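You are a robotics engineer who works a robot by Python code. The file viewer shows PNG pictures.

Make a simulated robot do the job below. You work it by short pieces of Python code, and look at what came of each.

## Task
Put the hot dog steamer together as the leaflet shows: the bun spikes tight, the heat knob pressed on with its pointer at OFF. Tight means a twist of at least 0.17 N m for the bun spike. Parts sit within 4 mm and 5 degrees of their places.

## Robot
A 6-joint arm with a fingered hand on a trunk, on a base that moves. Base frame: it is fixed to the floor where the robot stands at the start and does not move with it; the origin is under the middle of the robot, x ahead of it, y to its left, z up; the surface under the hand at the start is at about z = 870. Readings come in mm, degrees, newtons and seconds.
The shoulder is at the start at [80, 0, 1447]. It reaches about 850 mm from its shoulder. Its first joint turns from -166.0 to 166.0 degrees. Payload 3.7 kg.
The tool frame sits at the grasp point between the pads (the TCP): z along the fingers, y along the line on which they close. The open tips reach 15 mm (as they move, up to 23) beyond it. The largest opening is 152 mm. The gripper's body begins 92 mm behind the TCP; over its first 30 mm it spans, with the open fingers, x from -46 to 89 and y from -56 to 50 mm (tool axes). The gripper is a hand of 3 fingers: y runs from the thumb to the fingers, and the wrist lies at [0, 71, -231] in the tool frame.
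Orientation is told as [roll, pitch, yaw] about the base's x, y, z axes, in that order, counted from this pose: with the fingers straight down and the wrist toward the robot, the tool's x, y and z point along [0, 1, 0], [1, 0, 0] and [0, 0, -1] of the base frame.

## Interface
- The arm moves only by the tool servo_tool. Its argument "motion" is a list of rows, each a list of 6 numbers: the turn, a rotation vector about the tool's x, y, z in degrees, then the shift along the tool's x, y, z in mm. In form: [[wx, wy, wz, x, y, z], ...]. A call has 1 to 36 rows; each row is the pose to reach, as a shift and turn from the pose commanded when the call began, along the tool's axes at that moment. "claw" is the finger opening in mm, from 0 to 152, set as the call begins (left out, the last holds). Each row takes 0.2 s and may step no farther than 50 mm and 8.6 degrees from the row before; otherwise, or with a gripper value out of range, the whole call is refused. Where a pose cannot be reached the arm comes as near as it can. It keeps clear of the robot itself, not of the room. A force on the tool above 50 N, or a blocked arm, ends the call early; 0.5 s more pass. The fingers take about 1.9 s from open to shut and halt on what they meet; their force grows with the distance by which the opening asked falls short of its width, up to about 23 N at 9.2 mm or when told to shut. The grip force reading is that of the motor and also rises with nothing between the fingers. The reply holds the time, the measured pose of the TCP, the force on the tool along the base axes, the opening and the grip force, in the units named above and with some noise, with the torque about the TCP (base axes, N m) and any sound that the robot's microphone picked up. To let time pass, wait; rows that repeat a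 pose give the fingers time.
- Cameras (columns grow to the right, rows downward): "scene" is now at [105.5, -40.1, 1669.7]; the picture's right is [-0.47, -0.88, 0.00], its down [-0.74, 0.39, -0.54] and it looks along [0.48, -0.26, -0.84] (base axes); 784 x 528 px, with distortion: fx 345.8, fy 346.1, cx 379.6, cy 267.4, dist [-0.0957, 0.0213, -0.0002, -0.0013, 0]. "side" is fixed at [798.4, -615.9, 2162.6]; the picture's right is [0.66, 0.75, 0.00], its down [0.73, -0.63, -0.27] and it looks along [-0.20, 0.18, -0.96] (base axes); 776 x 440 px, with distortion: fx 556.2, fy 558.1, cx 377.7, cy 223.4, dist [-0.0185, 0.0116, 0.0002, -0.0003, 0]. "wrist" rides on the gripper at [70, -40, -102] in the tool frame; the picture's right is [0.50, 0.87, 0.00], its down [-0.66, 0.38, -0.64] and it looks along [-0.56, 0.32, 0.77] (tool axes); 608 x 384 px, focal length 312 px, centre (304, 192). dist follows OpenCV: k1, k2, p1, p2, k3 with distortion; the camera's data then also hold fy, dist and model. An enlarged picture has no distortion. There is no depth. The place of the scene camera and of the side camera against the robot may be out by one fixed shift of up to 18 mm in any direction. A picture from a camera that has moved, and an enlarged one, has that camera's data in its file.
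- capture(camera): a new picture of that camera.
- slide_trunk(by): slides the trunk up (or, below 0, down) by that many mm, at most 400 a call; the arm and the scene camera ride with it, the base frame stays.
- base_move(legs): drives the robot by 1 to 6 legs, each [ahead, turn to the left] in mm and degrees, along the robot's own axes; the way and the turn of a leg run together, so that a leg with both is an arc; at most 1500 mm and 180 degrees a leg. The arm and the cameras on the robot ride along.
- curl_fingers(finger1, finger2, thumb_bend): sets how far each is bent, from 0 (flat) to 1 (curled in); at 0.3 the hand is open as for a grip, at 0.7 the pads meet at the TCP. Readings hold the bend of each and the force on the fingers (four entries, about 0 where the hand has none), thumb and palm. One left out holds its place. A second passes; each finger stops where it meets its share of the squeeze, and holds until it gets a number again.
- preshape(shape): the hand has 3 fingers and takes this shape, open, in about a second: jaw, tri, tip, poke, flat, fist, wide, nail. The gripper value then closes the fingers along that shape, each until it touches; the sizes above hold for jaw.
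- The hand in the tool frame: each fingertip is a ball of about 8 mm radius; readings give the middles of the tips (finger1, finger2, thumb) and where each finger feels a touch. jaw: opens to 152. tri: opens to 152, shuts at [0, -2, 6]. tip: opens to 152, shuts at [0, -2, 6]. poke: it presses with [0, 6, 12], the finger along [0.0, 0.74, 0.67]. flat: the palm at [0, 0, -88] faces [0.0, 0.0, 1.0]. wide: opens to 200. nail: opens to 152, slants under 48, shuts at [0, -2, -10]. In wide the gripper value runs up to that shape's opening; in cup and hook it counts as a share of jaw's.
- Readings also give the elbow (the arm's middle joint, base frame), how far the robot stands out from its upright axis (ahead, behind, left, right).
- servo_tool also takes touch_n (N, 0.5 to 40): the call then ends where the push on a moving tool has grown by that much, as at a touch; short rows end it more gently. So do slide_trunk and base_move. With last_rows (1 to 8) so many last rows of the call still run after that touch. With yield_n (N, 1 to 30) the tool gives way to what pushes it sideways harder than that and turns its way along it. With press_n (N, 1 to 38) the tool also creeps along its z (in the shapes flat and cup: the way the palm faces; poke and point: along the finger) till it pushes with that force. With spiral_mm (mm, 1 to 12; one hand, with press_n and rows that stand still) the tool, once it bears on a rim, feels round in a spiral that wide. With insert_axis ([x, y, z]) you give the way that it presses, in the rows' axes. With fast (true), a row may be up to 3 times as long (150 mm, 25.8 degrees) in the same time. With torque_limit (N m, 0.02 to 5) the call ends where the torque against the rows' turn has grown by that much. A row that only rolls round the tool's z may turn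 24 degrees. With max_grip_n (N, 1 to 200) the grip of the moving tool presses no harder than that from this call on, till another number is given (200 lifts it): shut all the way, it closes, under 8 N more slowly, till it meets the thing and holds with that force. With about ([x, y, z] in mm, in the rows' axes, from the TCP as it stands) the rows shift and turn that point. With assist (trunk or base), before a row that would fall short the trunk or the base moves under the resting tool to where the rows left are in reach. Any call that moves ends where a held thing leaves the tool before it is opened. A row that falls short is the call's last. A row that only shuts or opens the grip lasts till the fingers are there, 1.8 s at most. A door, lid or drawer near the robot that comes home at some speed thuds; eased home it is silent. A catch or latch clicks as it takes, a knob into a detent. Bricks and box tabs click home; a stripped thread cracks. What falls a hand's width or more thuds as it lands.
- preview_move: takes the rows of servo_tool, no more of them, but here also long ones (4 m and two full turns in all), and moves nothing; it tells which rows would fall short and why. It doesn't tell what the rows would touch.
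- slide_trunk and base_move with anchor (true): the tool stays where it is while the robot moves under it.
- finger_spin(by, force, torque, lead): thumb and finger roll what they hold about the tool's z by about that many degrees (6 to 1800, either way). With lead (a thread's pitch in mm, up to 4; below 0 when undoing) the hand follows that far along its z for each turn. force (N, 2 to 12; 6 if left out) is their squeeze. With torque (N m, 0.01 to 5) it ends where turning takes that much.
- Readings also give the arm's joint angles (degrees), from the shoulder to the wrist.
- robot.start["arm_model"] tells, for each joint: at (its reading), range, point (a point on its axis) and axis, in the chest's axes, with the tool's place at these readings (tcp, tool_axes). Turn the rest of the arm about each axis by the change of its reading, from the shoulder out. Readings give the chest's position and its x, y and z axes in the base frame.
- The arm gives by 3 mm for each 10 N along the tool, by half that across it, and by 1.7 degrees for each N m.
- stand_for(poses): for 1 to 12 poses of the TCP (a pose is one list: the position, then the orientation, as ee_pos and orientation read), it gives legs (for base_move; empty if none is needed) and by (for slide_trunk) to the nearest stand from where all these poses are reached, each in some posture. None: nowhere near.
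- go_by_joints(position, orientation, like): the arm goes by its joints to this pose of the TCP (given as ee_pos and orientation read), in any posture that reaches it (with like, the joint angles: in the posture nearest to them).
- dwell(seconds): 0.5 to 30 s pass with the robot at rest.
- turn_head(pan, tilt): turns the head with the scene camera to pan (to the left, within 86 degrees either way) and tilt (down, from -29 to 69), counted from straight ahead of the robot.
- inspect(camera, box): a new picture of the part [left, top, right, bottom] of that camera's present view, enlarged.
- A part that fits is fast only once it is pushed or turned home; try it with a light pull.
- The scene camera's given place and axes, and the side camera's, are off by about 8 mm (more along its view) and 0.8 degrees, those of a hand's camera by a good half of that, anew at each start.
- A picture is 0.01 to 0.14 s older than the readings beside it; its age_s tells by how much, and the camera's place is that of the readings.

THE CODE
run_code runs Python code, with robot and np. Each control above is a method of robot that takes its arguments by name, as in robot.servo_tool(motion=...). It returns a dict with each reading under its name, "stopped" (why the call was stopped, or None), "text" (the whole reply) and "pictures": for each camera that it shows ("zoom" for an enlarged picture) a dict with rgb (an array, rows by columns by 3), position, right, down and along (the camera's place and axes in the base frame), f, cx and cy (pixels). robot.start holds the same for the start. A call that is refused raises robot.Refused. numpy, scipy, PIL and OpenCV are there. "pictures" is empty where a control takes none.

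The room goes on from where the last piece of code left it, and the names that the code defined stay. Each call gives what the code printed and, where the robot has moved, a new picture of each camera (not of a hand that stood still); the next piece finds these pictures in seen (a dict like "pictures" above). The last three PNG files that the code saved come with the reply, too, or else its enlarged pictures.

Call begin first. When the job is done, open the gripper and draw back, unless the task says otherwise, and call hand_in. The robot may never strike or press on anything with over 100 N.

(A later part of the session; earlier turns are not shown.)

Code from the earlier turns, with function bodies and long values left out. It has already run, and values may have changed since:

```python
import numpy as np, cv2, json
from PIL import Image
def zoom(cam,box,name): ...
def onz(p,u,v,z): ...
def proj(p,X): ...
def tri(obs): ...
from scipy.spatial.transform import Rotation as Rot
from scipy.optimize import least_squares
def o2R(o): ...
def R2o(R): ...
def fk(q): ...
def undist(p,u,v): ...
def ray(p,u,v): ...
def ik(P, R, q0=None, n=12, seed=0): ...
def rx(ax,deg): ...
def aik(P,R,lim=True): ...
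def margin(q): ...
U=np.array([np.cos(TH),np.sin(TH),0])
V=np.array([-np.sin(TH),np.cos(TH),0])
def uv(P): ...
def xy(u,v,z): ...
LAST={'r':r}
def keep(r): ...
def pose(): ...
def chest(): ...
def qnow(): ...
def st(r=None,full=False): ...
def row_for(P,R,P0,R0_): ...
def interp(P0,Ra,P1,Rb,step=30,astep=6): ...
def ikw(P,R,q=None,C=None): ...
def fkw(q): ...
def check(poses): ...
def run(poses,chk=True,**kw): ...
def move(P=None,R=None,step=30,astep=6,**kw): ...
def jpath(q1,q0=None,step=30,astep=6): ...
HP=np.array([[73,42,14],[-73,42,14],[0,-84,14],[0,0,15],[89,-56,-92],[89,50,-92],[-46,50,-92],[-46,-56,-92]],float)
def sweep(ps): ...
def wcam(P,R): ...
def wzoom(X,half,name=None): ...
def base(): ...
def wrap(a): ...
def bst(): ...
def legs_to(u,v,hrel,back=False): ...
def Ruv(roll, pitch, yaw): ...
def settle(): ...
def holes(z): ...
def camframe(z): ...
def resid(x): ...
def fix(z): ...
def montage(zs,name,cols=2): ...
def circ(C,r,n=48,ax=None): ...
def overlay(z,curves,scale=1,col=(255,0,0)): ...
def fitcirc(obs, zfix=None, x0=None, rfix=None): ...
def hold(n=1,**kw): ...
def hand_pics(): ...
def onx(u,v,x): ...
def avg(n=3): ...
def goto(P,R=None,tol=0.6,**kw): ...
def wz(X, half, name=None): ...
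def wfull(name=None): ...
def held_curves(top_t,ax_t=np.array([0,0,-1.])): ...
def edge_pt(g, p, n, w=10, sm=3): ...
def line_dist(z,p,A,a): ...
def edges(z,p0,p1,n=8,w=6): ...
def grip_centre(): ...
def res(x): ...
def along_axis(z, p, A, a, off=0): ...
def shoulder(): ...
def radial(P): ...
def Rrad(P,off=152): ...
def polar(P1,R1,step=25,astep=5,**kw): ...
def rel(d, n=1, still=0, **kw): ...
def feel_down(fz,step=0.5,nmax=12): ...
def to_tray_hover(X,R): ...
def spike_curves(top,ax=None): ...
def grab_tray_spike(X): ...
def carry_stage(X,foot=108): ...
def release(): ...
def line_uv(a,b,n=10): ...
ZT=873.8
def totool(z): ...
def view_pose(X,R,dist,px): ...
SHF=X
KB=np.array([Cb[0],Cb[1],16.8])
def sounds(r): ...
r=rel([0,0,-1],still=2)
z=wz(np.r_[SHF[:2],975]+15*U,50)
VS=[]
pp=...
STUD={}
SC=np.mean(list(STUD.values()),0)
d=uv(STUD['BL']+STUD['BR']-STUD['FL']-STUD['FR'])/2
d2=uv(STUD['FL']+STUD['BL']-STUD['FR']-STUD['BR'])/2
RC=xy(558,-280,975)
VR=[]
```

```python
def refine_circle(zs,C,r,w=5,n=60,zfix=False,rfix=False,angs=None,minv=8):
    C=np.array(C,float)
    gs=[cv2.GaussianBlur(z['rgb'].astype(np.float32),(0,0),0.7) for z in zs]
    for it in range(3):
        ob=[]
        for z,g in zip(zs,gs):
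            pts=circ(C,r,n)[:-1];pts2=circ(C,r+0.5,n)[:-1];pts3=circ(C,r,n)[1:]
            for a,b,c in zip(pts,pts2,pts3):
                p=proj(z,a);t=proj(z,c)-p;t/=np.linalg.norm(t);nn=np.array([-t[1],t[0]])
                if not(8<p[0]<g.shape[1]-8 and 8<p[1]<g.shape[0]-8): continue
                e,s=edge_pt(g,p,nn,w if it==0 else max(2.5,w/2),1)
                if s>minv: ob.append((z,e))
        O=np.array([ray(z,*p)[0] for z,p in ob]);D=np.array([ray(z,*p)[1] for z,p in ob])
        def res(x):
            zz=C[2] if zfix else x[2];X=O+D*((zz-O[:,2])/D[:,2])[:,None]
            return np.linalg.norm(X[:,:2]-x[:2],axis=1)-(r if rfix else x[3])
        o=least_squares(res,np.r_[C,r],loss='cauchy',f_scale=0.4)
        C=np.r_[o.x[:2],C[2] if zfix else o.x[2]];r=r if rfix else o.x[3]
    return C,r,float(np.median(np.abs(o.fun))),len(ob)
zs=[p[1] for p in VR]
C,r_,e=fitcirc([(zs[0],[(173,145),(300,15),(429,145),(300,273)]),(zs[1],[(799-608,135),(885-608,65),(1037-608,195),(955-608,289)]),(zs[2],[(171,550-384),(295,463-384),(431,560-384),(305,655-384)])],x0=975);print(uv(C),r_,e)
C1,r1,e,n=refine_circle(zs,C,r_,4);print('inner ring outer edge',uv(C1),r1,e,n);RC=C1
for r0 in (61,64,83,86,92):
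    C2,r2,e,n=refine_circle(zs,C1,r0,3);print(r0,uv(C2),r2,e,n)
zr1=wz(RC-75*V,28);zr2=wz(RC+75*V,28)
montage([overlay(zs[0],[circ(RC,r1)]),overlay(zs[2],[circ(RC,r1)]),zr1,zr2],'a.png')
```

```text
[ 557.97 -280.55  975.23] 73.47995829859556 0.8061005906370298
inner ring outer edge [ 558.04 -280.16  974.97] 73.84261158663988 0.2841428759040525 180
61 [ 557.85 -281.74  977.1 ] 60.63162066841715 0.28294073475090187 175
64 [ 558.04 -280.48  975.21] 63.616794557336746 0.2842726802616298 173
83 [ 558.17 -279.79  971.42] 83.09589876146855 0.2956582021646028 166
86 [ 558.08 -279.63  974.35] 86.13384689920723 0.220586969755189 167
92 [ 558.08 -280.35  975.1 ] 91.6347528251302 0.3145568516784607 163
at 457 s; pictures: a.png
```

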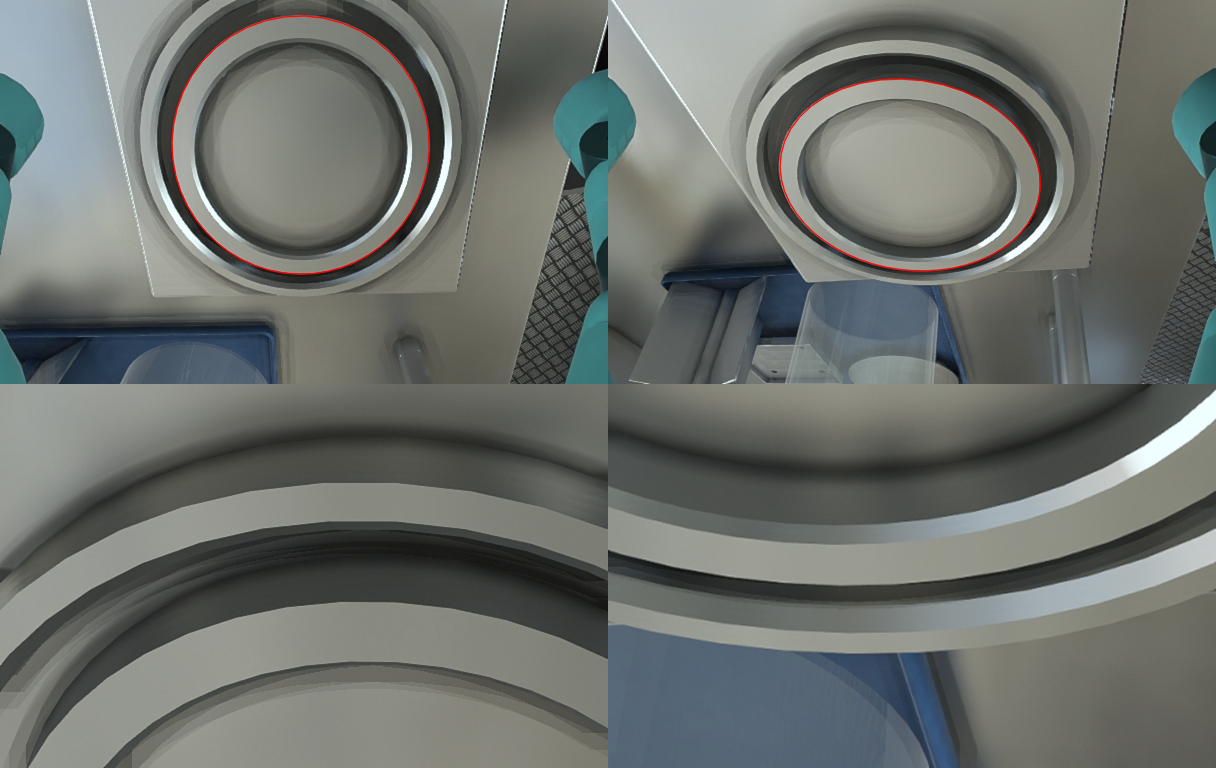

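```python
def travel_pose():
    c,A=chest();T=c+A@np.array([600,0,0.]);T[2]=1165
    return T,Rrad(T)
T,R=travel_pose();st(polar(T,R))
L=legs_to(45,200,0);print(L)
st(keep(robot.base_move(legs=L)));bst()
```

```text
t 458.7 stop None | P [478.8, -424.3, 1165.4] uv [ 597.1 -229.8] o [0.3, -0.2, 134.2] F [0.4, 0.6, -0.7] T [-0.02, -0.03, 0.02] gap 150.6 gf 0.1 ff [0.0, 0.0, 0.0, 0.0, 0.0, 0.0]
   extra {"joints allow a turn about the tool's z of": [50.0, -10.0]}
[[0.0, 81.2475999191422], [460.02556804909995, 0.0], [0.0, -83.7311784232182]]
t 468.4 stop None | P [673.9, -26.9, 1166.2] uv [640.6 210.8] o [0.1, -0.2, 132.6] F [-0.3, 0.3, -1.1] T [0.01, -0.01, -0.03] gap 150.6 gf 0.1 ff [0.0, 0.1, 0.1, 0.0, 0.0, 0.1]
base uv [ 38.7 200.7] head rel 1.0 chest z 1474.9 q [  -4.2   40.9   93.3  -20.2  -98.4 -157.5]
at 468 s; pictures: scene, wrist, side
```

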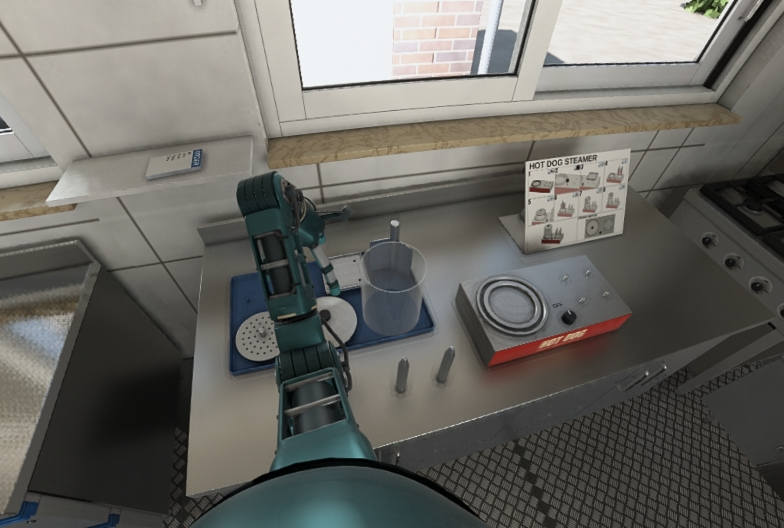

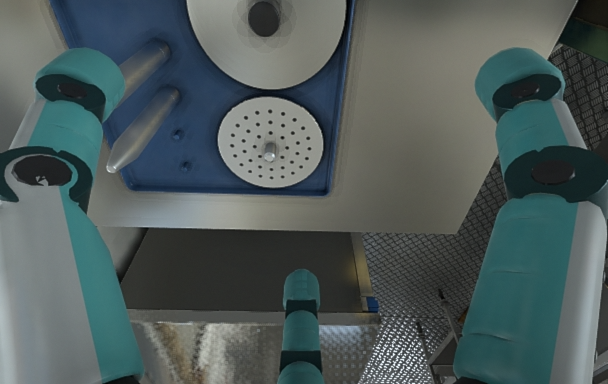

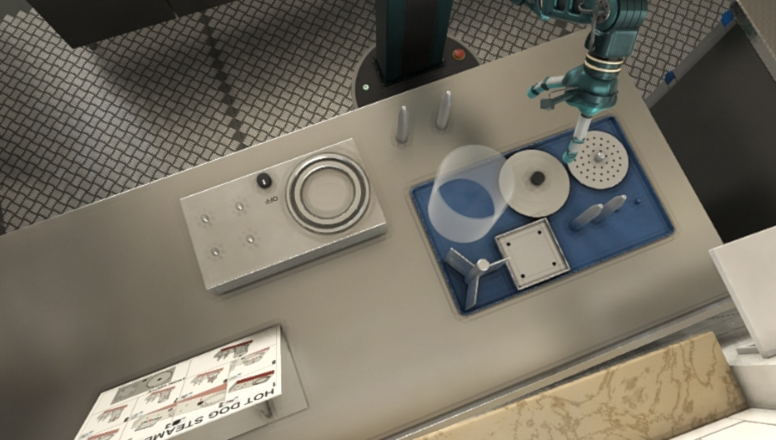

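```python
st(keep(robot.base_move(legs=[[30,0]])));bst()
DC=xy(833,118,885)
VD=[]
for (u,v,zz,ro,pi,ya) in [(790,90,1140,0,-8,140),(700,30,1140,0,-15,100),(790,-70,1150,0,-12,130),(680,-130,1150,0,-8,110)]:
    R=Ruv(ro,pi,ya);T=xy(u,v,zz);q=ikw(T,R);print(q,min((T+R@h)[2] for h in HP))
    if q is None: continue
    ps=jpath(q,step=20);W=np.array([uv(P+R@h) for P,R in ps for h in HP]);assert W[:,2].min()>1090,(W.min(0),W.max(0))
    run(ps);avg()
    VD.append((wfull(),wz(DC,95)))
montage([x for p in VD for x in p],'a.png')
```

```text
t 469.8 stop None | P [704.7, -36.8, 1163.8] uv [673.  212.3] o [0.2, -0.3, 132.5] F [1.1, 0.0, 0.0] T [0.01, 0.07, 0.0] gap 150.6 gf 0.0 ff [0.1, 0.0, 0.0, 0.0, 0.0, 0.0]
base uv [ 69.9 200.8] head rel 1.0 chest z 1474.8 q [  -4.2   40.8   93.3  -20.3  -98.4 -157.5]
[   7.93   54.84   54.99  -21.36  -68.26 -144.58] 1115.1280218738789
[  13.02   41.91   81.63  -33.77  -91.93 -117.54] 1105.982662135971
[  22.61   67.17   28.56  -18.94  -50.55 -142.16] 1119.0662446565677
[  30.13   52.94   61.84  -22.29  -77.34 -138.87] 1124.5901115454087
at 485 s; pictures: scene, wrist, side, a.png
```

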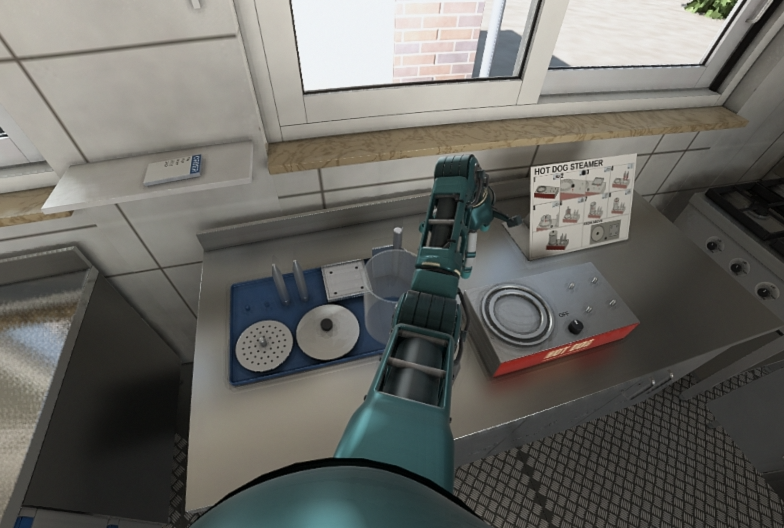

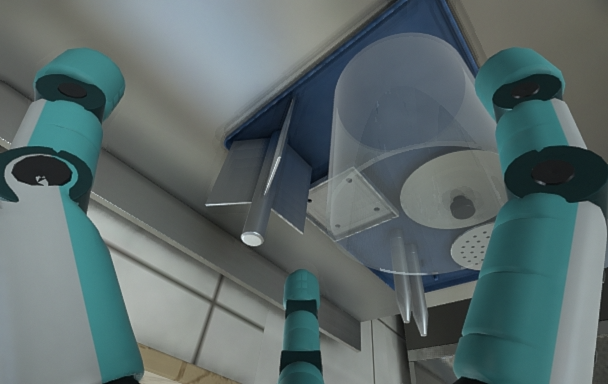

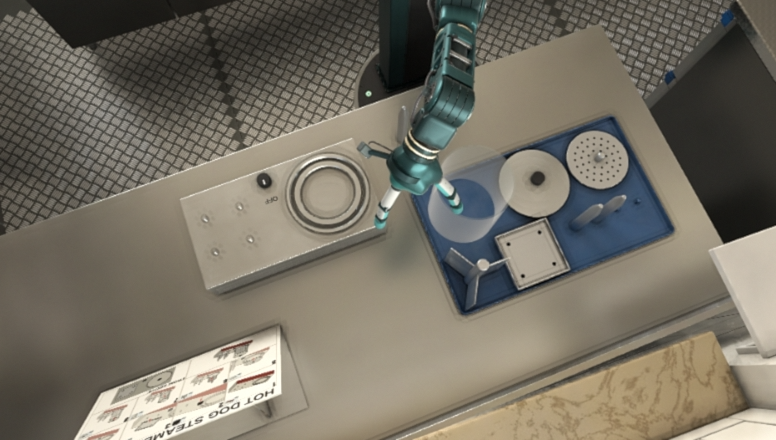

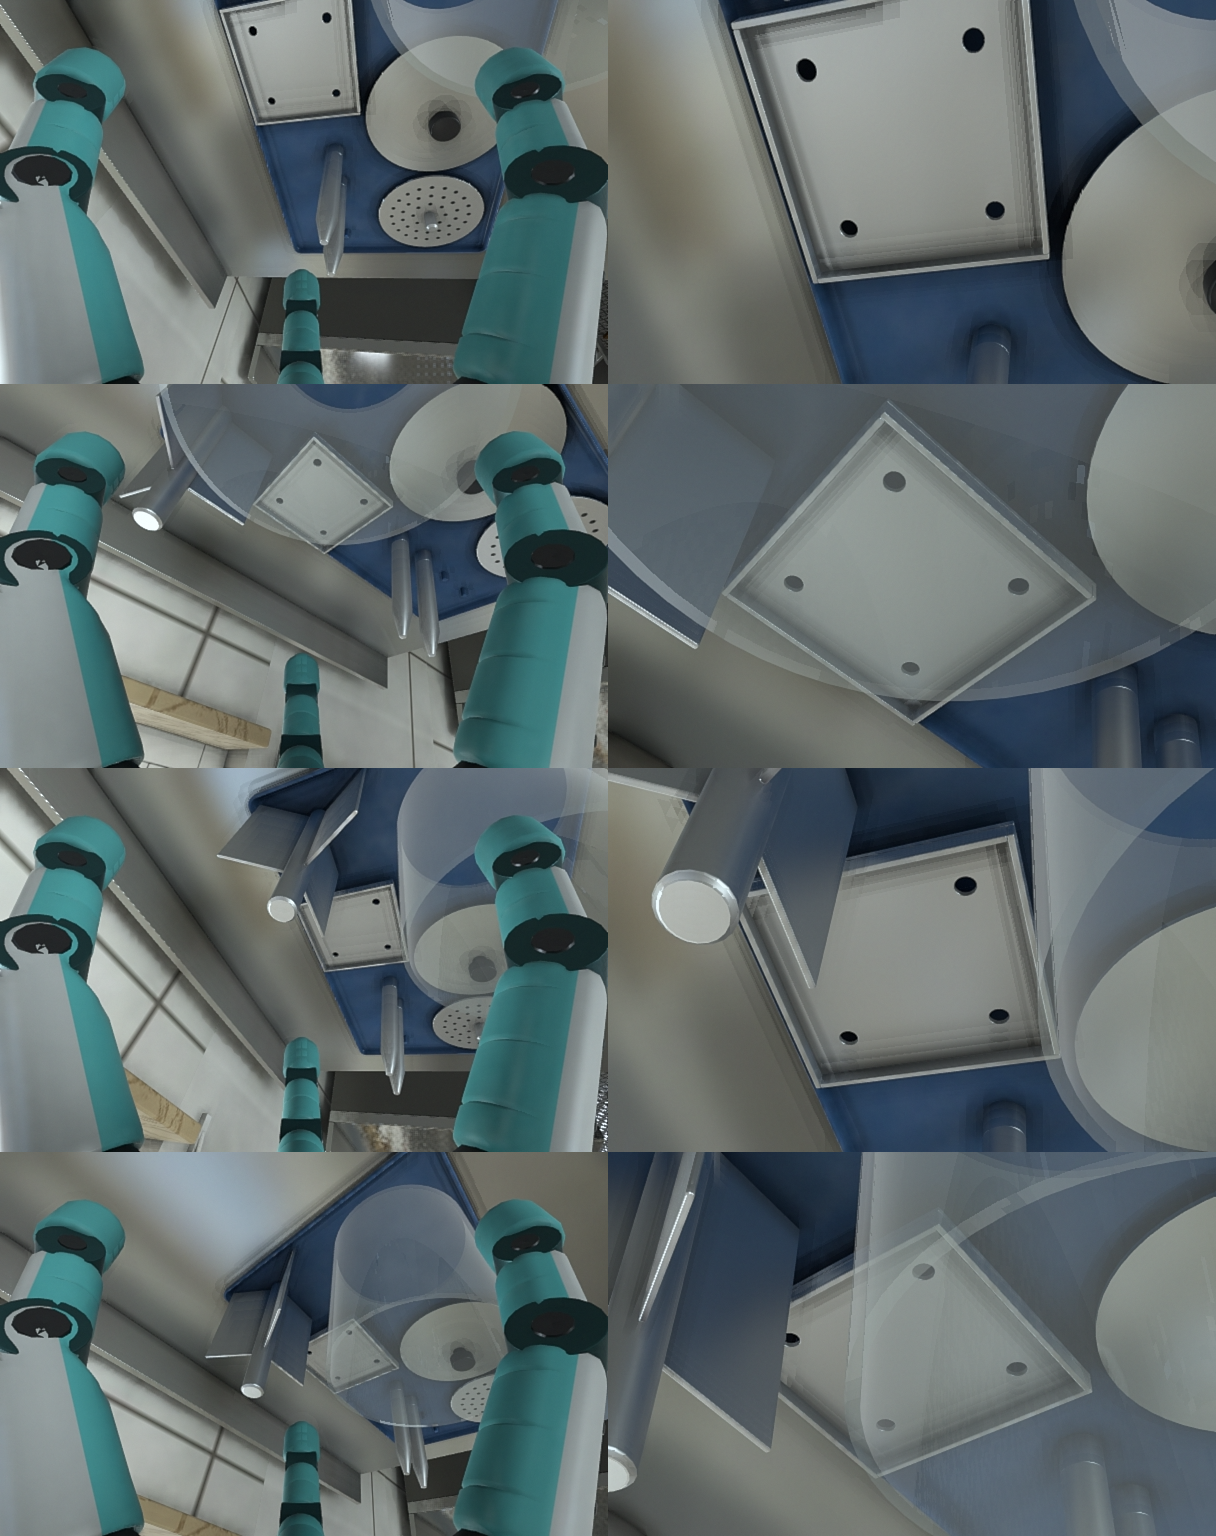

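```python
Zs=[p[1] for p in VD];Fs=[p[0] for p in VD]
pp={'hFR':[(0,973,40),(1,894,481),(2,965,885),(3,924,1271)],'hFL':[(0,995,210),(1,1018,586),(2,999,1016),(3,1017,1369)],
'hBL':[(0,849,228),(1,910,668),(2,848,1038),(3,886,1425)],'hBR':[(0,806,70),(1,793,583),(3,791,1339)],
'cFL':[(0,1049,259),(1,1096,597),(2,1058,1057),(3,1091,1391)],'cBL':[(0,815,283),(1,915,725),(2,818,1088),(3,877,1477)],'cFR':[(1,885,413),(2,1013,838)],'cBR':[(0,732,22),(1,724,594)]}
DR_={}
for k,ps in pp.items():
    X,e=tri([(Zs[i],a-608,b-384*i) for i,a,b in ps]);DR_[k]=X;print(k,uv(X),e)
X,e=tri([(Fs[1],146,520-384),(Fs[2],282,909-768),(Fs[3],252,1391-1152)]);print('div top',uv(X),e);DV=X
X,e=tri([(Zs[1],696-608,648-384),(Zs[2],816-608,988-768),(Zs[3],769-608,1452-1152)]);print('vane L',uv(X),e)
X,e=tri([(Fs[2],218,855-768),(Fs[3],206,1357-1152),(Fs[1],120,497-384)]);print('vane B',uv(X),e)
X,e=tri([(Fs[2],357,810-768),(Zs[3],692-608,1193-1152),(Fs[1],160,397-384)]);print('vane F',uv(X),e)
C,r_,e=fitcirc([(Fs[3],[(330,190),(400,145),(460,148),(385,272),(430,276)]),(Fs[1],[(160,20),(200,105),(260,143),(350,160),(420,143)]),(Fs[0],[(378,15),(420,70),(470,90),(590,82)])],x0=1070);print('glass top',uv(C),r_,e)
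GT=C
C,r_,e=fitcirc([(Fs[3],[(334,100),(360,50),(415,33),(460,55)])],zfix=ZT);print('glass foot',uv(C),r_,e)
X,e=tri([(Fs[0],445,127),(Fs[2],482,970-768),(Fs[3],462,1361-1152)]);print('lid knob',uv(X),e);LK=X
```

```text
hFR [794.6   76.22 889.37] [0.5, 0.5, 0.6, 0.3]
hFL [793.31 155.16 890.48] [0.5, 0.7, 0.7, 0.4]
hBL [872.81 156.21 890.22] [0.8, 0.7, 1.0, 0.4]
hBR [873.54  76.83 889.99] [0.1, 0.2, 0.3]
cFL [768.09 181.5  897.36] [1.1, 1.2, 1.3, 0.7]
cBL [897.8 183.4 897.6] [0.8, 0.8, 0.8, 0.5]
cFR [769.62  51.75 898.3 ] [0.9, 0.9]
cBR [898.16  52.11 899.35] [0.9, 0.9]
div top [ 838.36  -37.87 1055.36] [0.3, 0.3, 0.5]
vane L [ 836.06   34.62 1002.7 ] [0.5, 0.5, 0.9]
vane B [ 901.37  -72.68 1001.3 ] [0.2, 0.6, 0.4]
vane F [776.32 -73.42 998.99] [0.7, 1.2, 0.8]
glass top [ 676.98    9.06 1074.18] 80.98894025518364 4.14682814308334
glass foot [675.73   9.24 873.8 ] 80.87123078367532 0.7554632484718269
lid knob [677.   195.58 917.26] [1.4, 0.9, 0.5]
at 485 s; pictures: none, as the robot has not moved
```

```python
DC=np.mean([DR_[k] for k in ('hFR','hFL','hBL','hBR')],0);print(uv(DC))
d=uv(DR_['hBL']+DR_['hBR']-DR_['hFL']-DR_['hFR']);d2=uv(DR_['hBL']-DR_['hBR']+DR_['hFL']-DR_['hFR']);print(np.degrees(np.arctan2(d[1],d[0])),np.degrees(np.arctan2(d2[1],d2[0]))-90)
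qa=np.array([0,42,100,-5,-90,-150.]);qb=np.array([0,42,100,5,-90,160.])
sweep(jpath(qa));print();sweep(jpath(qb,qa))
```

```text
[833.57 116.11 890.02]
0.6000211474966219 0.7310282998472815
[ 692. -105. 1156.] [-9.  3. 93.] min [ 577. -193. 1129.] max [ 744.  -38. 1256.]
[ 703.  -80. 1161.] [-10.   3.  95.] min [ 587. -172. 1133.] max [ 752.  -10. 1262.]
[ 713.  -54. 1166.] [-11.   3.  98.] min [ 595. -150. 1137.] max [ 762.   19. 1268.]
[ 721.  -28. 1172.] [-12.   3. 102.] min [ 602. -128. 1141.] max [ 769.   47. 1275.]
[ 728.   -1. 1177.] [-13.   4. 105.] min [ 608. -105. 1145.] max [ 779.   76. 1281.]
[ 733.   26. 1183.] [-14.   4. 108.] min [ 614.  -81. 1149.] max [ 788.  105. 1287.]
[ 736.   53. 1189.] [-15.   4. 111.] min [ 618.  -57. 1153.] max [ 795.  134. 1293.]
[ 738.   81. 1194.] [-16.   5. 114.] min [ 621.  -33. 1157.] max [ 801.  163. 1300.]
[ 739.  108. 1200.] [-17.   5. 117.] min [ 622.   -9. 1161.] max [ 804.  191. 1306.]
[ 737.  135. 1205.] [-18.   6. 121.] min [ 623.   16. 1165.] max [ 806.  219. 1312.]
[ 735.  162. 1210.] [-18.   6. 124.] min [ 623.   41. 1170.] max [ 806.  247. 1318.]
[ 730.  188. 1216.] [-19.   7. 127.] min [ 621.   66. 1174.] max [ 805.  273. 1324.]
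[ 724.  214. 1221.] [-20.   8. 131.] min [ 619.   90. 1178.] max [ 801.  299. 1330.]
[ 717.  240. 1226.] [-21.   9. 134.] min [ 616.  115. 1182.] max [ 796.  324. 1336.]
[ 717.  240. 1226.] [-21.   9. 134.] min [ 616.  115. 1182.] max [ 796.  324. 1336.]

[ 721.  249. 1230.] [-25.   7. 130.] min [ 614.  120. 1182.] max [ 798.  333. 1339.]
[ 744.  283. 1259.] [-45.  -7. 112.] min [ 617.  155. 1203.] max [ 807.  352. 1362.]
[ 773.  295. 1297.] [-61. -25.  99.] min [ 636.  191. 1244.] max [ 819.  343. 1395.]
[ 799.  283. 1334.] [-74. -47.  89.] min [ 667.  173. 1252.] max [ 838.  358. 1418.]
[ 818.  250. 1360.] [-88. -70.  83.] min [ 702.  164. 1278.] max [ 847.  333. 1424.]
[ 823.  206. 1366.] [ 116.  -86. -138.] min [ 728.  130. 1283.] max [ 840.  302. 1419.]
[ 814.  164. 1353.] [  83.  -62. -124.] min [ 708.   80. 1278.] max [ 847.  294. 1444.]
[ 794.  136. 1323.] [  70.  -40. -131.] min [ 682.   66. 1265.] max [ 832.  265. 1443.]
[ 766.  130. 1284.] [  56.  -19. -142.] min [ 656.   84. 1233.] max [ 816.  233. 1419.]
[ 737.  150. 1248.] [  39.   -2. -157.] min [ 638.   74. 1192.] max [ 804.  257. 1377.]
[ 716.  190. 1224.] [  18.   10. -176.] min [ 630.  105. 1182.] max [ 795.  273. 1347.]
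[ 713.  199. 1222.] [ 13.  11. 179.] min [ 630.  113. 1184.] max [ 794.  274. 1340.]
at 485 s; pictures: none, as the robot has not moved
```

```python
st(run(jpath(qa)));st(run(jpath(qb)));print(qnow())
keep(robot.preshape(shape='wide'));settle();print(LAST['r']['finger_gap'],LAST['r']['fingertips']);ims=[wfull()['rgb']]
for g in (175,162,150):
    hold(4,claw=g);avg(2);print(LAST['r']['finger_gap'],LAST['r']['fingertips']);ims.append(wfull()['rgb'])
montage(ims,'a.png')
```

```text
t 488.5 stop None | P [758.1, -27.7, 1227.2] uv [719.8 239.5] o [-20.5, 8.7, 133.8] F [0.3, 0.5, 0.3] T [-0.03, 0.0, -0.04] gap 150.6 gf 0.1 ff [0.1, 0.1, 0.0, 0.1, 0.1, 0.0]
   extra {"joints allow a turn about the tool's z of": [60.0, -20.0]}
t 499.9 stop None | P [737.4, -62.6, 1220.8] uv [712.6 199.6] o [12.7, 10.9, 179.0] F [0.3, -0.3, 0.5] T [0.02, 0.01, 0.01] gap 150.6 gf 0.1 ff [0.0, 0.1, 0.0, 0.1, 0.0, 0.0]
   extra {"joints allow a turn about the tool's z of": [10.0, -60.0]}
[  0.   41.8 100.2   4.9 -89.9 160.4]
197.6 [[93.8, 54.9, -8.8], [-94.6, 54.8, -9.1], [-0.5, -109.3, -11.0]]
173.5 [[83.1, 47.7, -0.6], [-83.5, 48.6, -0.6], [0.4, -96.8, 0.1]]
159.4 [[76.5, 45.7, 3.8], [-77.3, 45.1, 4.4], [0.3, -90.0, 2.8]]
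148.9 [[72.3, 40.7, 5.8], [-72.3, 41.0, 6.1], [0.0, -83.0, 6.0]]
at 509 s; pictures: scene, wrist, side, a.png
```

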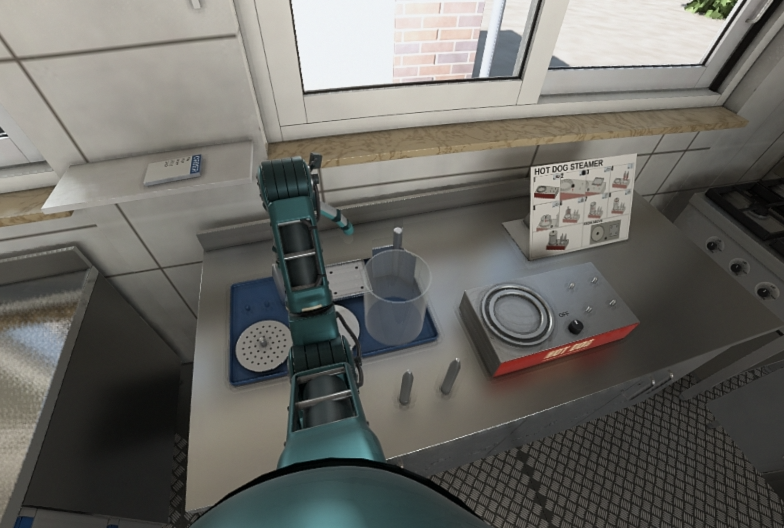

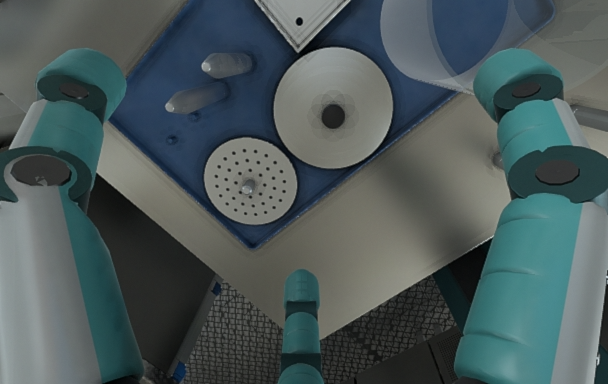

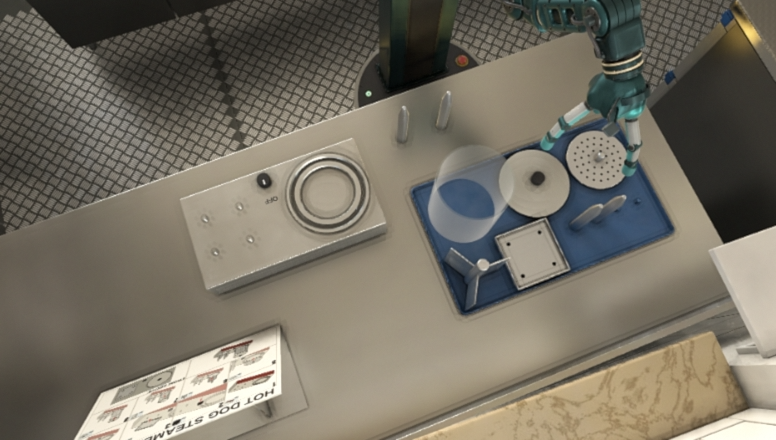

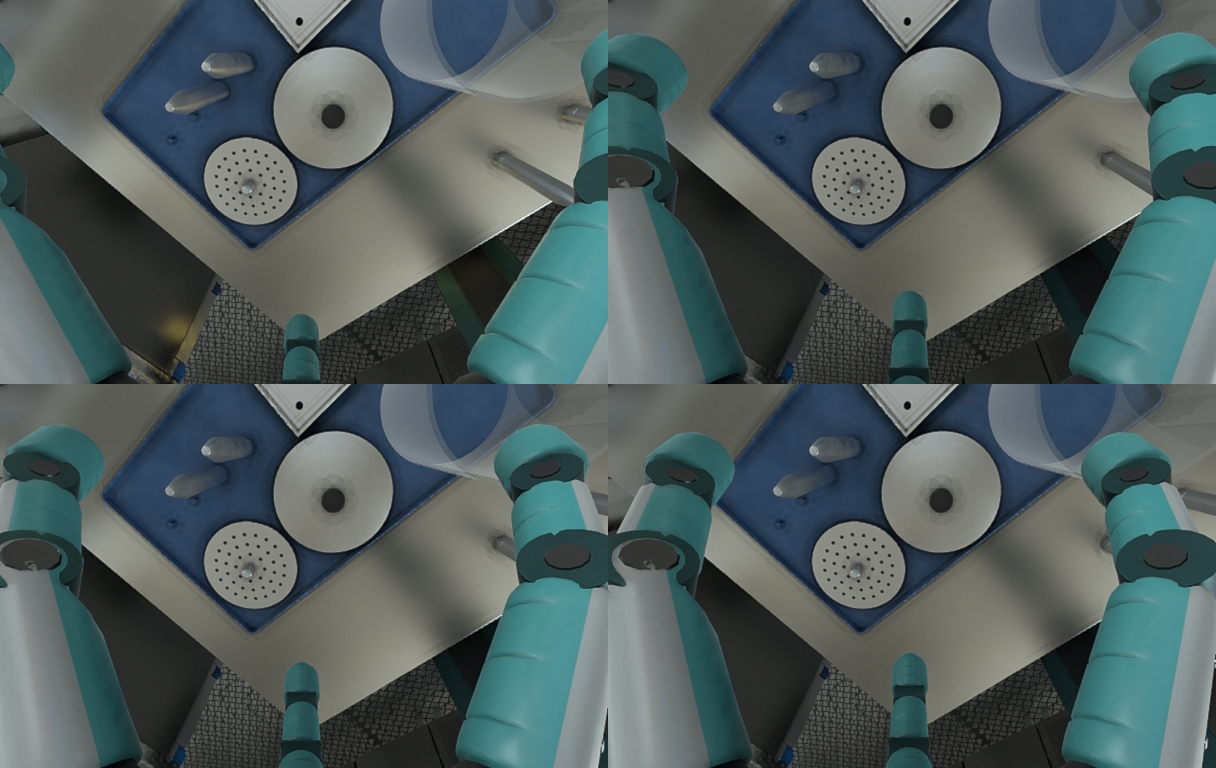

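```python
for z_,p in [(Zs[2],(1011-608,822-768)),(Zs[1],(889-608,400-384))]:
    o,d=ray(z_,*p);c=DR_['cFR'];t=((c-o)[:2]@d[:2])/(d[:2]@d[:2]);print(uv(o+t*d))
c,A=chest()
for dv in (0,30,60):
  for uc in (822,828):
    out=[]
    for yaw in (180,182,184,186,188):
        best=None
        for p in np.arange(0,8,0.5):
            R=Ruv(0,-p,yaw);T=xy(uc,116,898)
            qs=[ikw(T,R,C=(np.r_[(c+dv*V)[:2],cz],A)) for cz in (1130,1150,1170)]
            qs=[(q,cz) for q,cz in zip(qs,(1130,1150,1170)) if q is not None and q[2]>18 and 0<q[5]<171]
            if qs: best=(float(p),qs[-1][1],int(qs[-1][0][5]));break
        out.append((yaw,best))
    print(dv,uc,out)
```

```text
[770.77  51.57 886.62]
[769.74  51.5  885.68]
0 822 [(180, (1.0, 1130, 170)), (182, (1.5, 1170, 167)), (184, (1.5, 1150, 165)), (186, (1.5, 1150, 162)), (188, (1.5, 1130, 160))]
0 828 [(180, (2.5, 1130, 170)), (182, (3.0, 1170, 167)), (184, (3.0, 1150, 165)), (186, (3.0, 1150, 162)), (188, (3.0, 1130, 160))]
30 822 [(180, (2.5, 1150, 167)), (182, (2.5, 1150, 164)), (184, (2.5, 1130, 162)), (186, (3.0, 1150, 159)), (188, (3.0, 1150, 156))]
30 828 [(180, (4.0, 1150, 166)), (182, (4.0, 1150, 163)), (184, (4.0, 1130, 161)), (186, (4.5, 1150, 158)), (188, (4.5, 1130, 156))]
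60 822 [(180, (4.0, 1130, 163)), (182, (4.5, 1150, 160)), (184, (4.5, 1150, 157)), (186, (4.5, 1130, 155)), (188, (5.0, 1150, 152))]
60 828 [(180, (5.5, 1130, 163)), (182, (6.0, 1150, 160)), (184, (6.0, 1150, 157)), (186, (6.0, 1130, 155)), (188, (6.5, 1150, 151))]
at 509 s; pictures: none, as the robot has not moved
```

```python
hold(4,claw=164)
RD=Ruv(0,-2.7,182.5);GD=xy(825,117,898.8)
st(run(jpath(ikw(xy(770,150,1150),Ruv(0,-3,192)))))
st(keep(robot.slide_trunk(by=float(1410-chest()[0][2]),anchor=True)))
st(move(GD+[0,0,250],RD,step=15));avg();st();bst()
def arm_pts():
    c,A=chest();return [c+A@p for p in fk(qnow())[2]]
print([uv(p).round() for p in arm_pts()])
W=arm_pts()[4];sd=robot.capture(camera='side')['pictures']['side'];s=proj(sd,W);print(s)
zsd=zoom('side',[int(s[0]-130),max(0,int(s[1]-110)),int(s[0]+130),max(0,int(s[1]-110))+180],'x.png')
def ballc(z,X,r):
    d=X-z['position'];d/=np.linalg.norm(d);return circ(X,r,ax=d)
ap=arm_pts()
Image.fromarray(overlay(zsd,[ballc(zsd,p,45) for p in (ap[3],ap[4],(ap[3]+ap[4])/2,ap[5])],1.5)).save('a.png')
```

```text
t 512.1 stop None | P [773.4, -128.9, 1151.3] uv [769.6 150.1] o [0.7, 2.9, 171.6] F [0.2, 0.9, 0.6] T [-0.01, 0.0, 0.01] gap 160.7 gf 0.1 ff [0.1, 0.0, 0.0, 0.0, 0.1, 0.1]
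   extra {"joints allow a turn about the tool's z of": [10.0, -60.0]}
t 513.6 stop None | P [773.9, -128.8, 1151.8] uv [770.  150.4] o [0.8, 2.9, 171.6] F [-0.8, 0.7, 0.2] T [-0.01, -0.02, -0.02] gap 160.7 gf 0.0 ff [0.0, 0.0, 0.0, 0.0, 0.0, 0.0]
t 515.0 stop None | P [811.5, -179.4, 1146.8] uv [822.9 116.2] o [0.0, 2.4, 161.9] F [-0.1, 0.0, 0.4] T [0.0, -0.01, -0.01] gap 160.7 gf 0.1 ff [0.1, 0.1, 0.1, 0.0, 0.1, 0.1]
   extra {"joints allow a turn about the tool's z of": [0.0, -10.0]}
t 516.5 stop None | P [813.03, -178.9, 1148.03] uv [824.2 117.2] o [0.3, 2.6, 161.97] F [0.09, -0.26, -0.02] T [0.003, -0.007, 0.007] gap 160.7 gf 0.1 ff [0.0, 0.0, 0.0, 0.0, 0.0, 0.1]
   extra {'mean force': [0.09, -0.26, -0.02]}
base uv [ 67.8 199.9] head rel 1.0 chest z 1410.5 q [  9.4  74.3  28.2   8.2 -60.6 167.8]
[array([ 147.,  201., 1509.]), array([ 147.,  201., 1411.]), array([ 482.,  152., 1352.]), array([ 570.,  139., 1336.]), array([ 742.,  113., 1374.]), array([ 789.,  115., 1323.])]
[577.19 140.49]
at 516 s; pictures: scene, wrist, side, x.png, a.png
```

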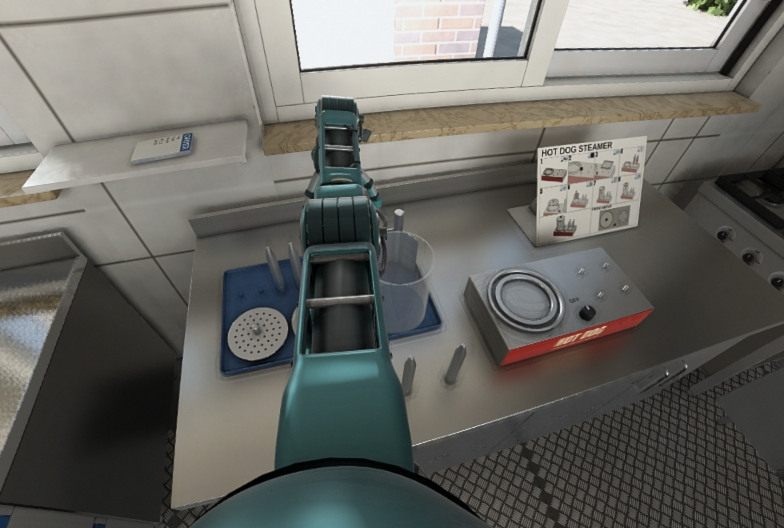

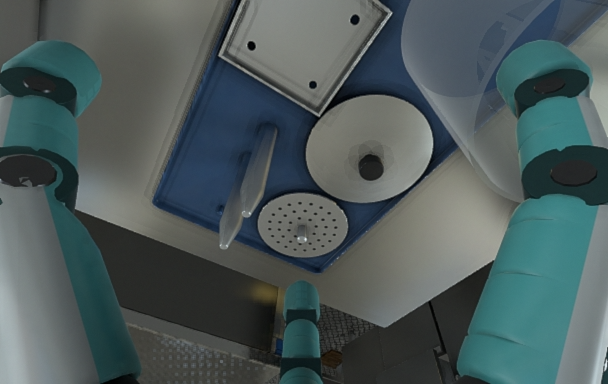

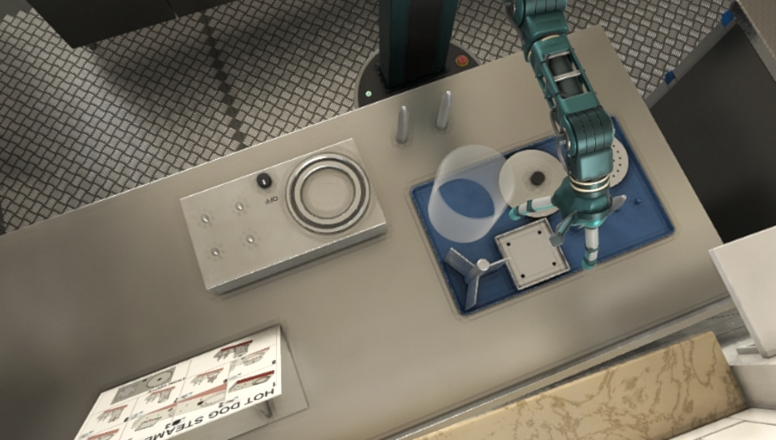

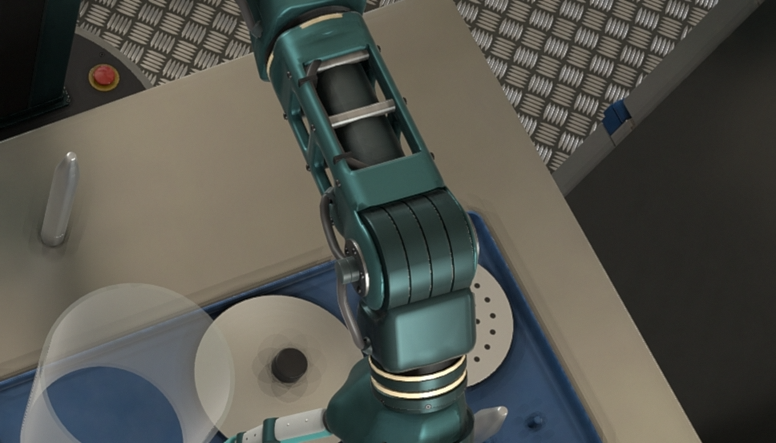

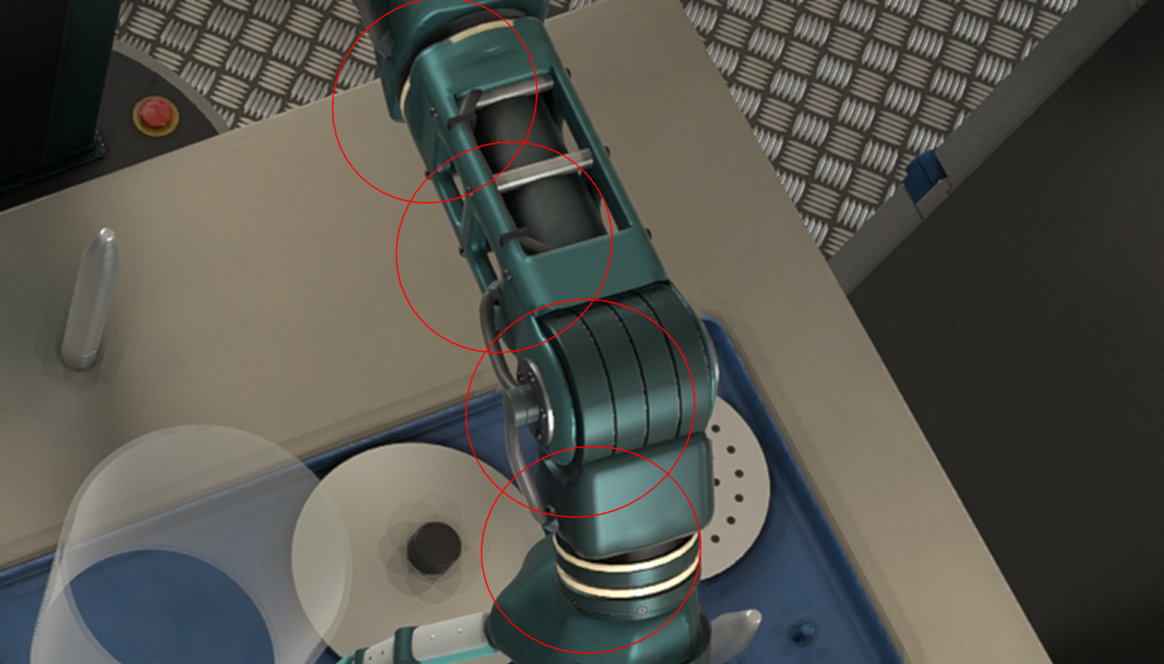

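```python
c,A=chest();GR=circ(np.r_[xy(676.5,9.2,0)[:2],1074],81,90)
def seg_d(X,a,b):
    t=np.clip(((X-a)@(b-a))/((b-a)@(b-a)),0,1);return np.linalg.norm(X-(a+np.outer(t,b-a)),axis=1)
res_=[]
for cz in (1160,1180,1200,1220,1240):
  for p in (2.5,3,3.5,4,4.5,5):
    for ro in (0,-1.5):
      for yaw in (181,):
        R=Ruv(ro,-p,yaw);T=xy(824,116.5,898.8);cc=np.r_[c[:2],cz]
        q=ikw(T,R,C=(cc,A))
        if q is None: continue
        ap=[cc+A@x for x in fk(q)[2]]
        tips=[(T+R@np.array(t))[2] for t in ([72,41,6],[-72,41,6],[0,-83,6])]
        print(cz,p,ro,q.round()[[2,5]],'clear',seg_d(GR,ap[3],ap[4]).min().round(1),np.round(tips,1))
```

```text
1160 2.5 0 [ 27. 170.] clear 51.0 [891.1 891.  896.4]
1160 2.5 -1.5 [ 28. 170.] clear 54.1 [893.  889.1 896.4]
1160 3 0 [ 30. 170.] clear 49.2 [890.7 890.6 897.2]
1160 3 -1.5 [ 31. 170.] clear 52.5 [892.6 888.7 897.1]
1160 3.5 0 [ 32. 170.] clear 47.6 [890.4 890.2 897.9]
1160 3.5 -1.5 [ 33. 170.] clear 51.2 [892.3 888.4 897.8]
1160 4 0 [ 34. 170.] clear 46.3 [890.  889.9 898.6]
1160 4 -1.5 [ 35. 170.] clear 50.1 [891.9 888.  898.6]
1160 4.5 0 [ 36. 170.] clear 45.2 [889.7 889.5 899.3]
1160 4.5 -1.5 [ 37. 170.] clear 49.1 [891.6 887.6 899.3]
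1160 5 0 [ 38. 170.] clear 44.2 [889.4 889.1 900.1]
1160 5 -1.5 [ 39. 170.] clear 48.1 [891.3 887.3 900. ]
1180 2.5 0 [ 24. 169.] clear 54.2 [891.1 891.  896.4]
1180 2.5 -1.5 [ 26. 170.] clear 57.0 [893.  889.1 896.4]
1180 3 0 [ 28. 169.] clear 52.1 [890.7 890.6 897.2]
1180 3 -1.5 [ 29. 170.] clear 55.2 [892.6 888.7 897.1]
1180 3.5 0 [ 30. 169.] clear 50.3 [890.4 890.2 897.9]
1180 3.5 -1.5 [ 31. 170.] clear 53.6 [892.3 888.4 897.8]
1180 4 0 [ 33. 170.] clear 48.9 [890.  889.9 898.6]
1180 4 -1.5 [ 34. 170.] clear 52.3 [891.9 888.  898.6]
1180 4.5 0 [ 35. 170.] clear 47.6 [889.7 889.5 899.3]
1180 4.5 -1.5 [ 36. 170.] clear 51.2 [891.6 887.6 899.3]
1180 5 0 [ 37. 170.] clear 46.4 [889.4 889.1 900.1]
1180 5 -1.5 [ 37. 170.] clear 50.1 [891.3 887.3 900. ]
1200 2.5 0 [ 19. 168.] clear 59.0 [891.1 891.  896.4]
1200 2.5 -1.5 [ 21. 169.] clear 60.9 [893.  889.1 896.4]
1200 3 0 [ 24. 169.] clear 55.9 [890.7 890.6 897.2]
1200 3 -1.5 [ 26. 169.] clear 58.5 [892.6 888.7 897.1]
1200 3.5 0 [ 27. 169.] clear 53.7 [890.4 890.2 897.9]
1200 3.5 -1.5 [ 29. 169.] clear 56.6 [892.3 888.4 897.8]
1200 4 0 [ 30. 169.] clear 51.9 [890.  889.9 898.6]
1200 4 -1.5 [ 31. 169.] clear 55.1 [891.9 888.  898.6]
1200 4.5 0 [ 32. 169.] clear 50.4 [889.7 889.5 899.3]
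1200 4.5 -1.5 [ 33. 169.] clear 53.7 [891.6 887.6 899.3]
1200 5 0 [ 34. 169.] clear 49.1 [889.4 889.1 900.1]
1200 5 -1.5 [ 35. 169.] clear 52.5 [891.3 887.3 900. ]
1220 3 -1.5 [ 18. 168.] clear 63.4 [892.6 888.7 897.1]
1220 3.5 0 [ 22. 168.] clear 58.1 [890.4 890.2 897.9]
1220 3.5 -1.5 [ 24. 169.] clear 60.5 [892.3 888.4 897.8]
1220 4 0 [ 26. 168.] clear 55.7 [890.  889.9 898.6]
1220 4 -1.5 [ 27. 169.] clear 58.4 [891.9 888.  898.6]
1220 4.5 0 [ 28. 168.] clear 53.9 [889.7 889.5 899.3]
1220 4.5 -1.5 [ 30. 169.] clear 56.8 [891.6 887.6 899.3]
1220 5 0 [ 31. 169.] clear 52.2 [889.4 889.1 900.1]
1220 5 -1.5 [ 32. 169.] clear 55.3 [891.3 887.3 900. ]
1240 4 -1.5 [ 19. 168.] clear 63.1 [891.9 888.  898.6]
1240 4.5 0 [ 22. 167.] clear 58.1 [889.7 889.5 899.3]
1240 4.5 -1.5 [ 24. 168.] clear 60.6 [891.6 887.6 899.3]
1240 5 0 [ 26. 168.] clear 56.0 [889.4 889.1 900.1]
1240 5 -1.5 [ 27. 168.] clear 58.7 [891.3 887.3 900. ]
at 516 s; pictures: none, as the robot has not moved
```

```python
RD=Ruv(-1,-3.2,181.5);GD=xy(824,116.5,898.7)
st(keep(robot.slide_trunk(by=float(1205+250-chest()[0][2]),anchor=True)))
st(goto(GD+[0,0,250],RD,tol=1));bst()
g0=zoom('side',[410,120,540,260],'x.png')
r=keep(robot.slide_trunk(by=-205,touch_n=2.5));avg(2);st();print(r['stopped'])
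P,R=pose();print([uv(P+R@np.array(t)).round(1) for t in LAST['r']['fingertips']])
def sq(C,h,ang=0.65,z=None):
    a=Rot.from_euler('z',ang,degrees=True).as_matrix();C=np.array(C);C=C if z is None else np.r_[C[:2],z]
    return np.array([C+a@(U*s*h+V*t*h) for s,t in [(1,1),(1,-1),(-1,-1),(-1,1),(1,1)]])
f=wfull();Image.fromarray(overlay(f,[sq(DC,65,z=898)],2)).save('x.png')
```

```text
t 517.8 stop None | P [812.7, -179.0, 1147.6] uv [823.9 116.9] o [0.3, 2.6, 162.0] F [-0.1, 0.4, -1.1] T [-0.02, 0.0, -0.02] gap 160.7 gf 0.1 ff [0.1, 0.1, 0.0, 0.0, 0.0, 0.1]
t 523.9 stop None | P [813.1, -178.67, 1147.73] uv [824.2 117.4] o [0.9, 3.3, 161.1] F [-0.02, 0.15, -0.09] T [-0.007, -0.007, 0.013] gap 160.7 gf 0.0 ff [0.0, 0.0, 0.0, 0.0, 0.0, 0.0]
   extra {'mean force': [-0.02, 0.15, -0.09]}
base uv [ 67.6 200. ] head rel 1.0 chest z 1453.9000000000003 q [  9.   70.9  26.4   7.3 -54.5 168.1]
t 538.2 stop None | P [813.95, -178.05, 943.55] uv [824.8 118.3] o [0.95, 3.3, 161.1] F [0.21, 0.18, -0.15] T [0.005, 0.01, -0.03] gap 160.7 gf 0.0 ff [0.0, 0.1, 0.1, 0.0, 0.1, 0.0]
   extra {'mean force': [0.21, 0.18, -0.15]}
None
[array([782.4,  38.8, 939.1]), array([777.8, 194.9, 936.2]), array([914.7, 121.1, 945.2])]
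at 538 s; pictures: scene, wrist, side, x.png
```

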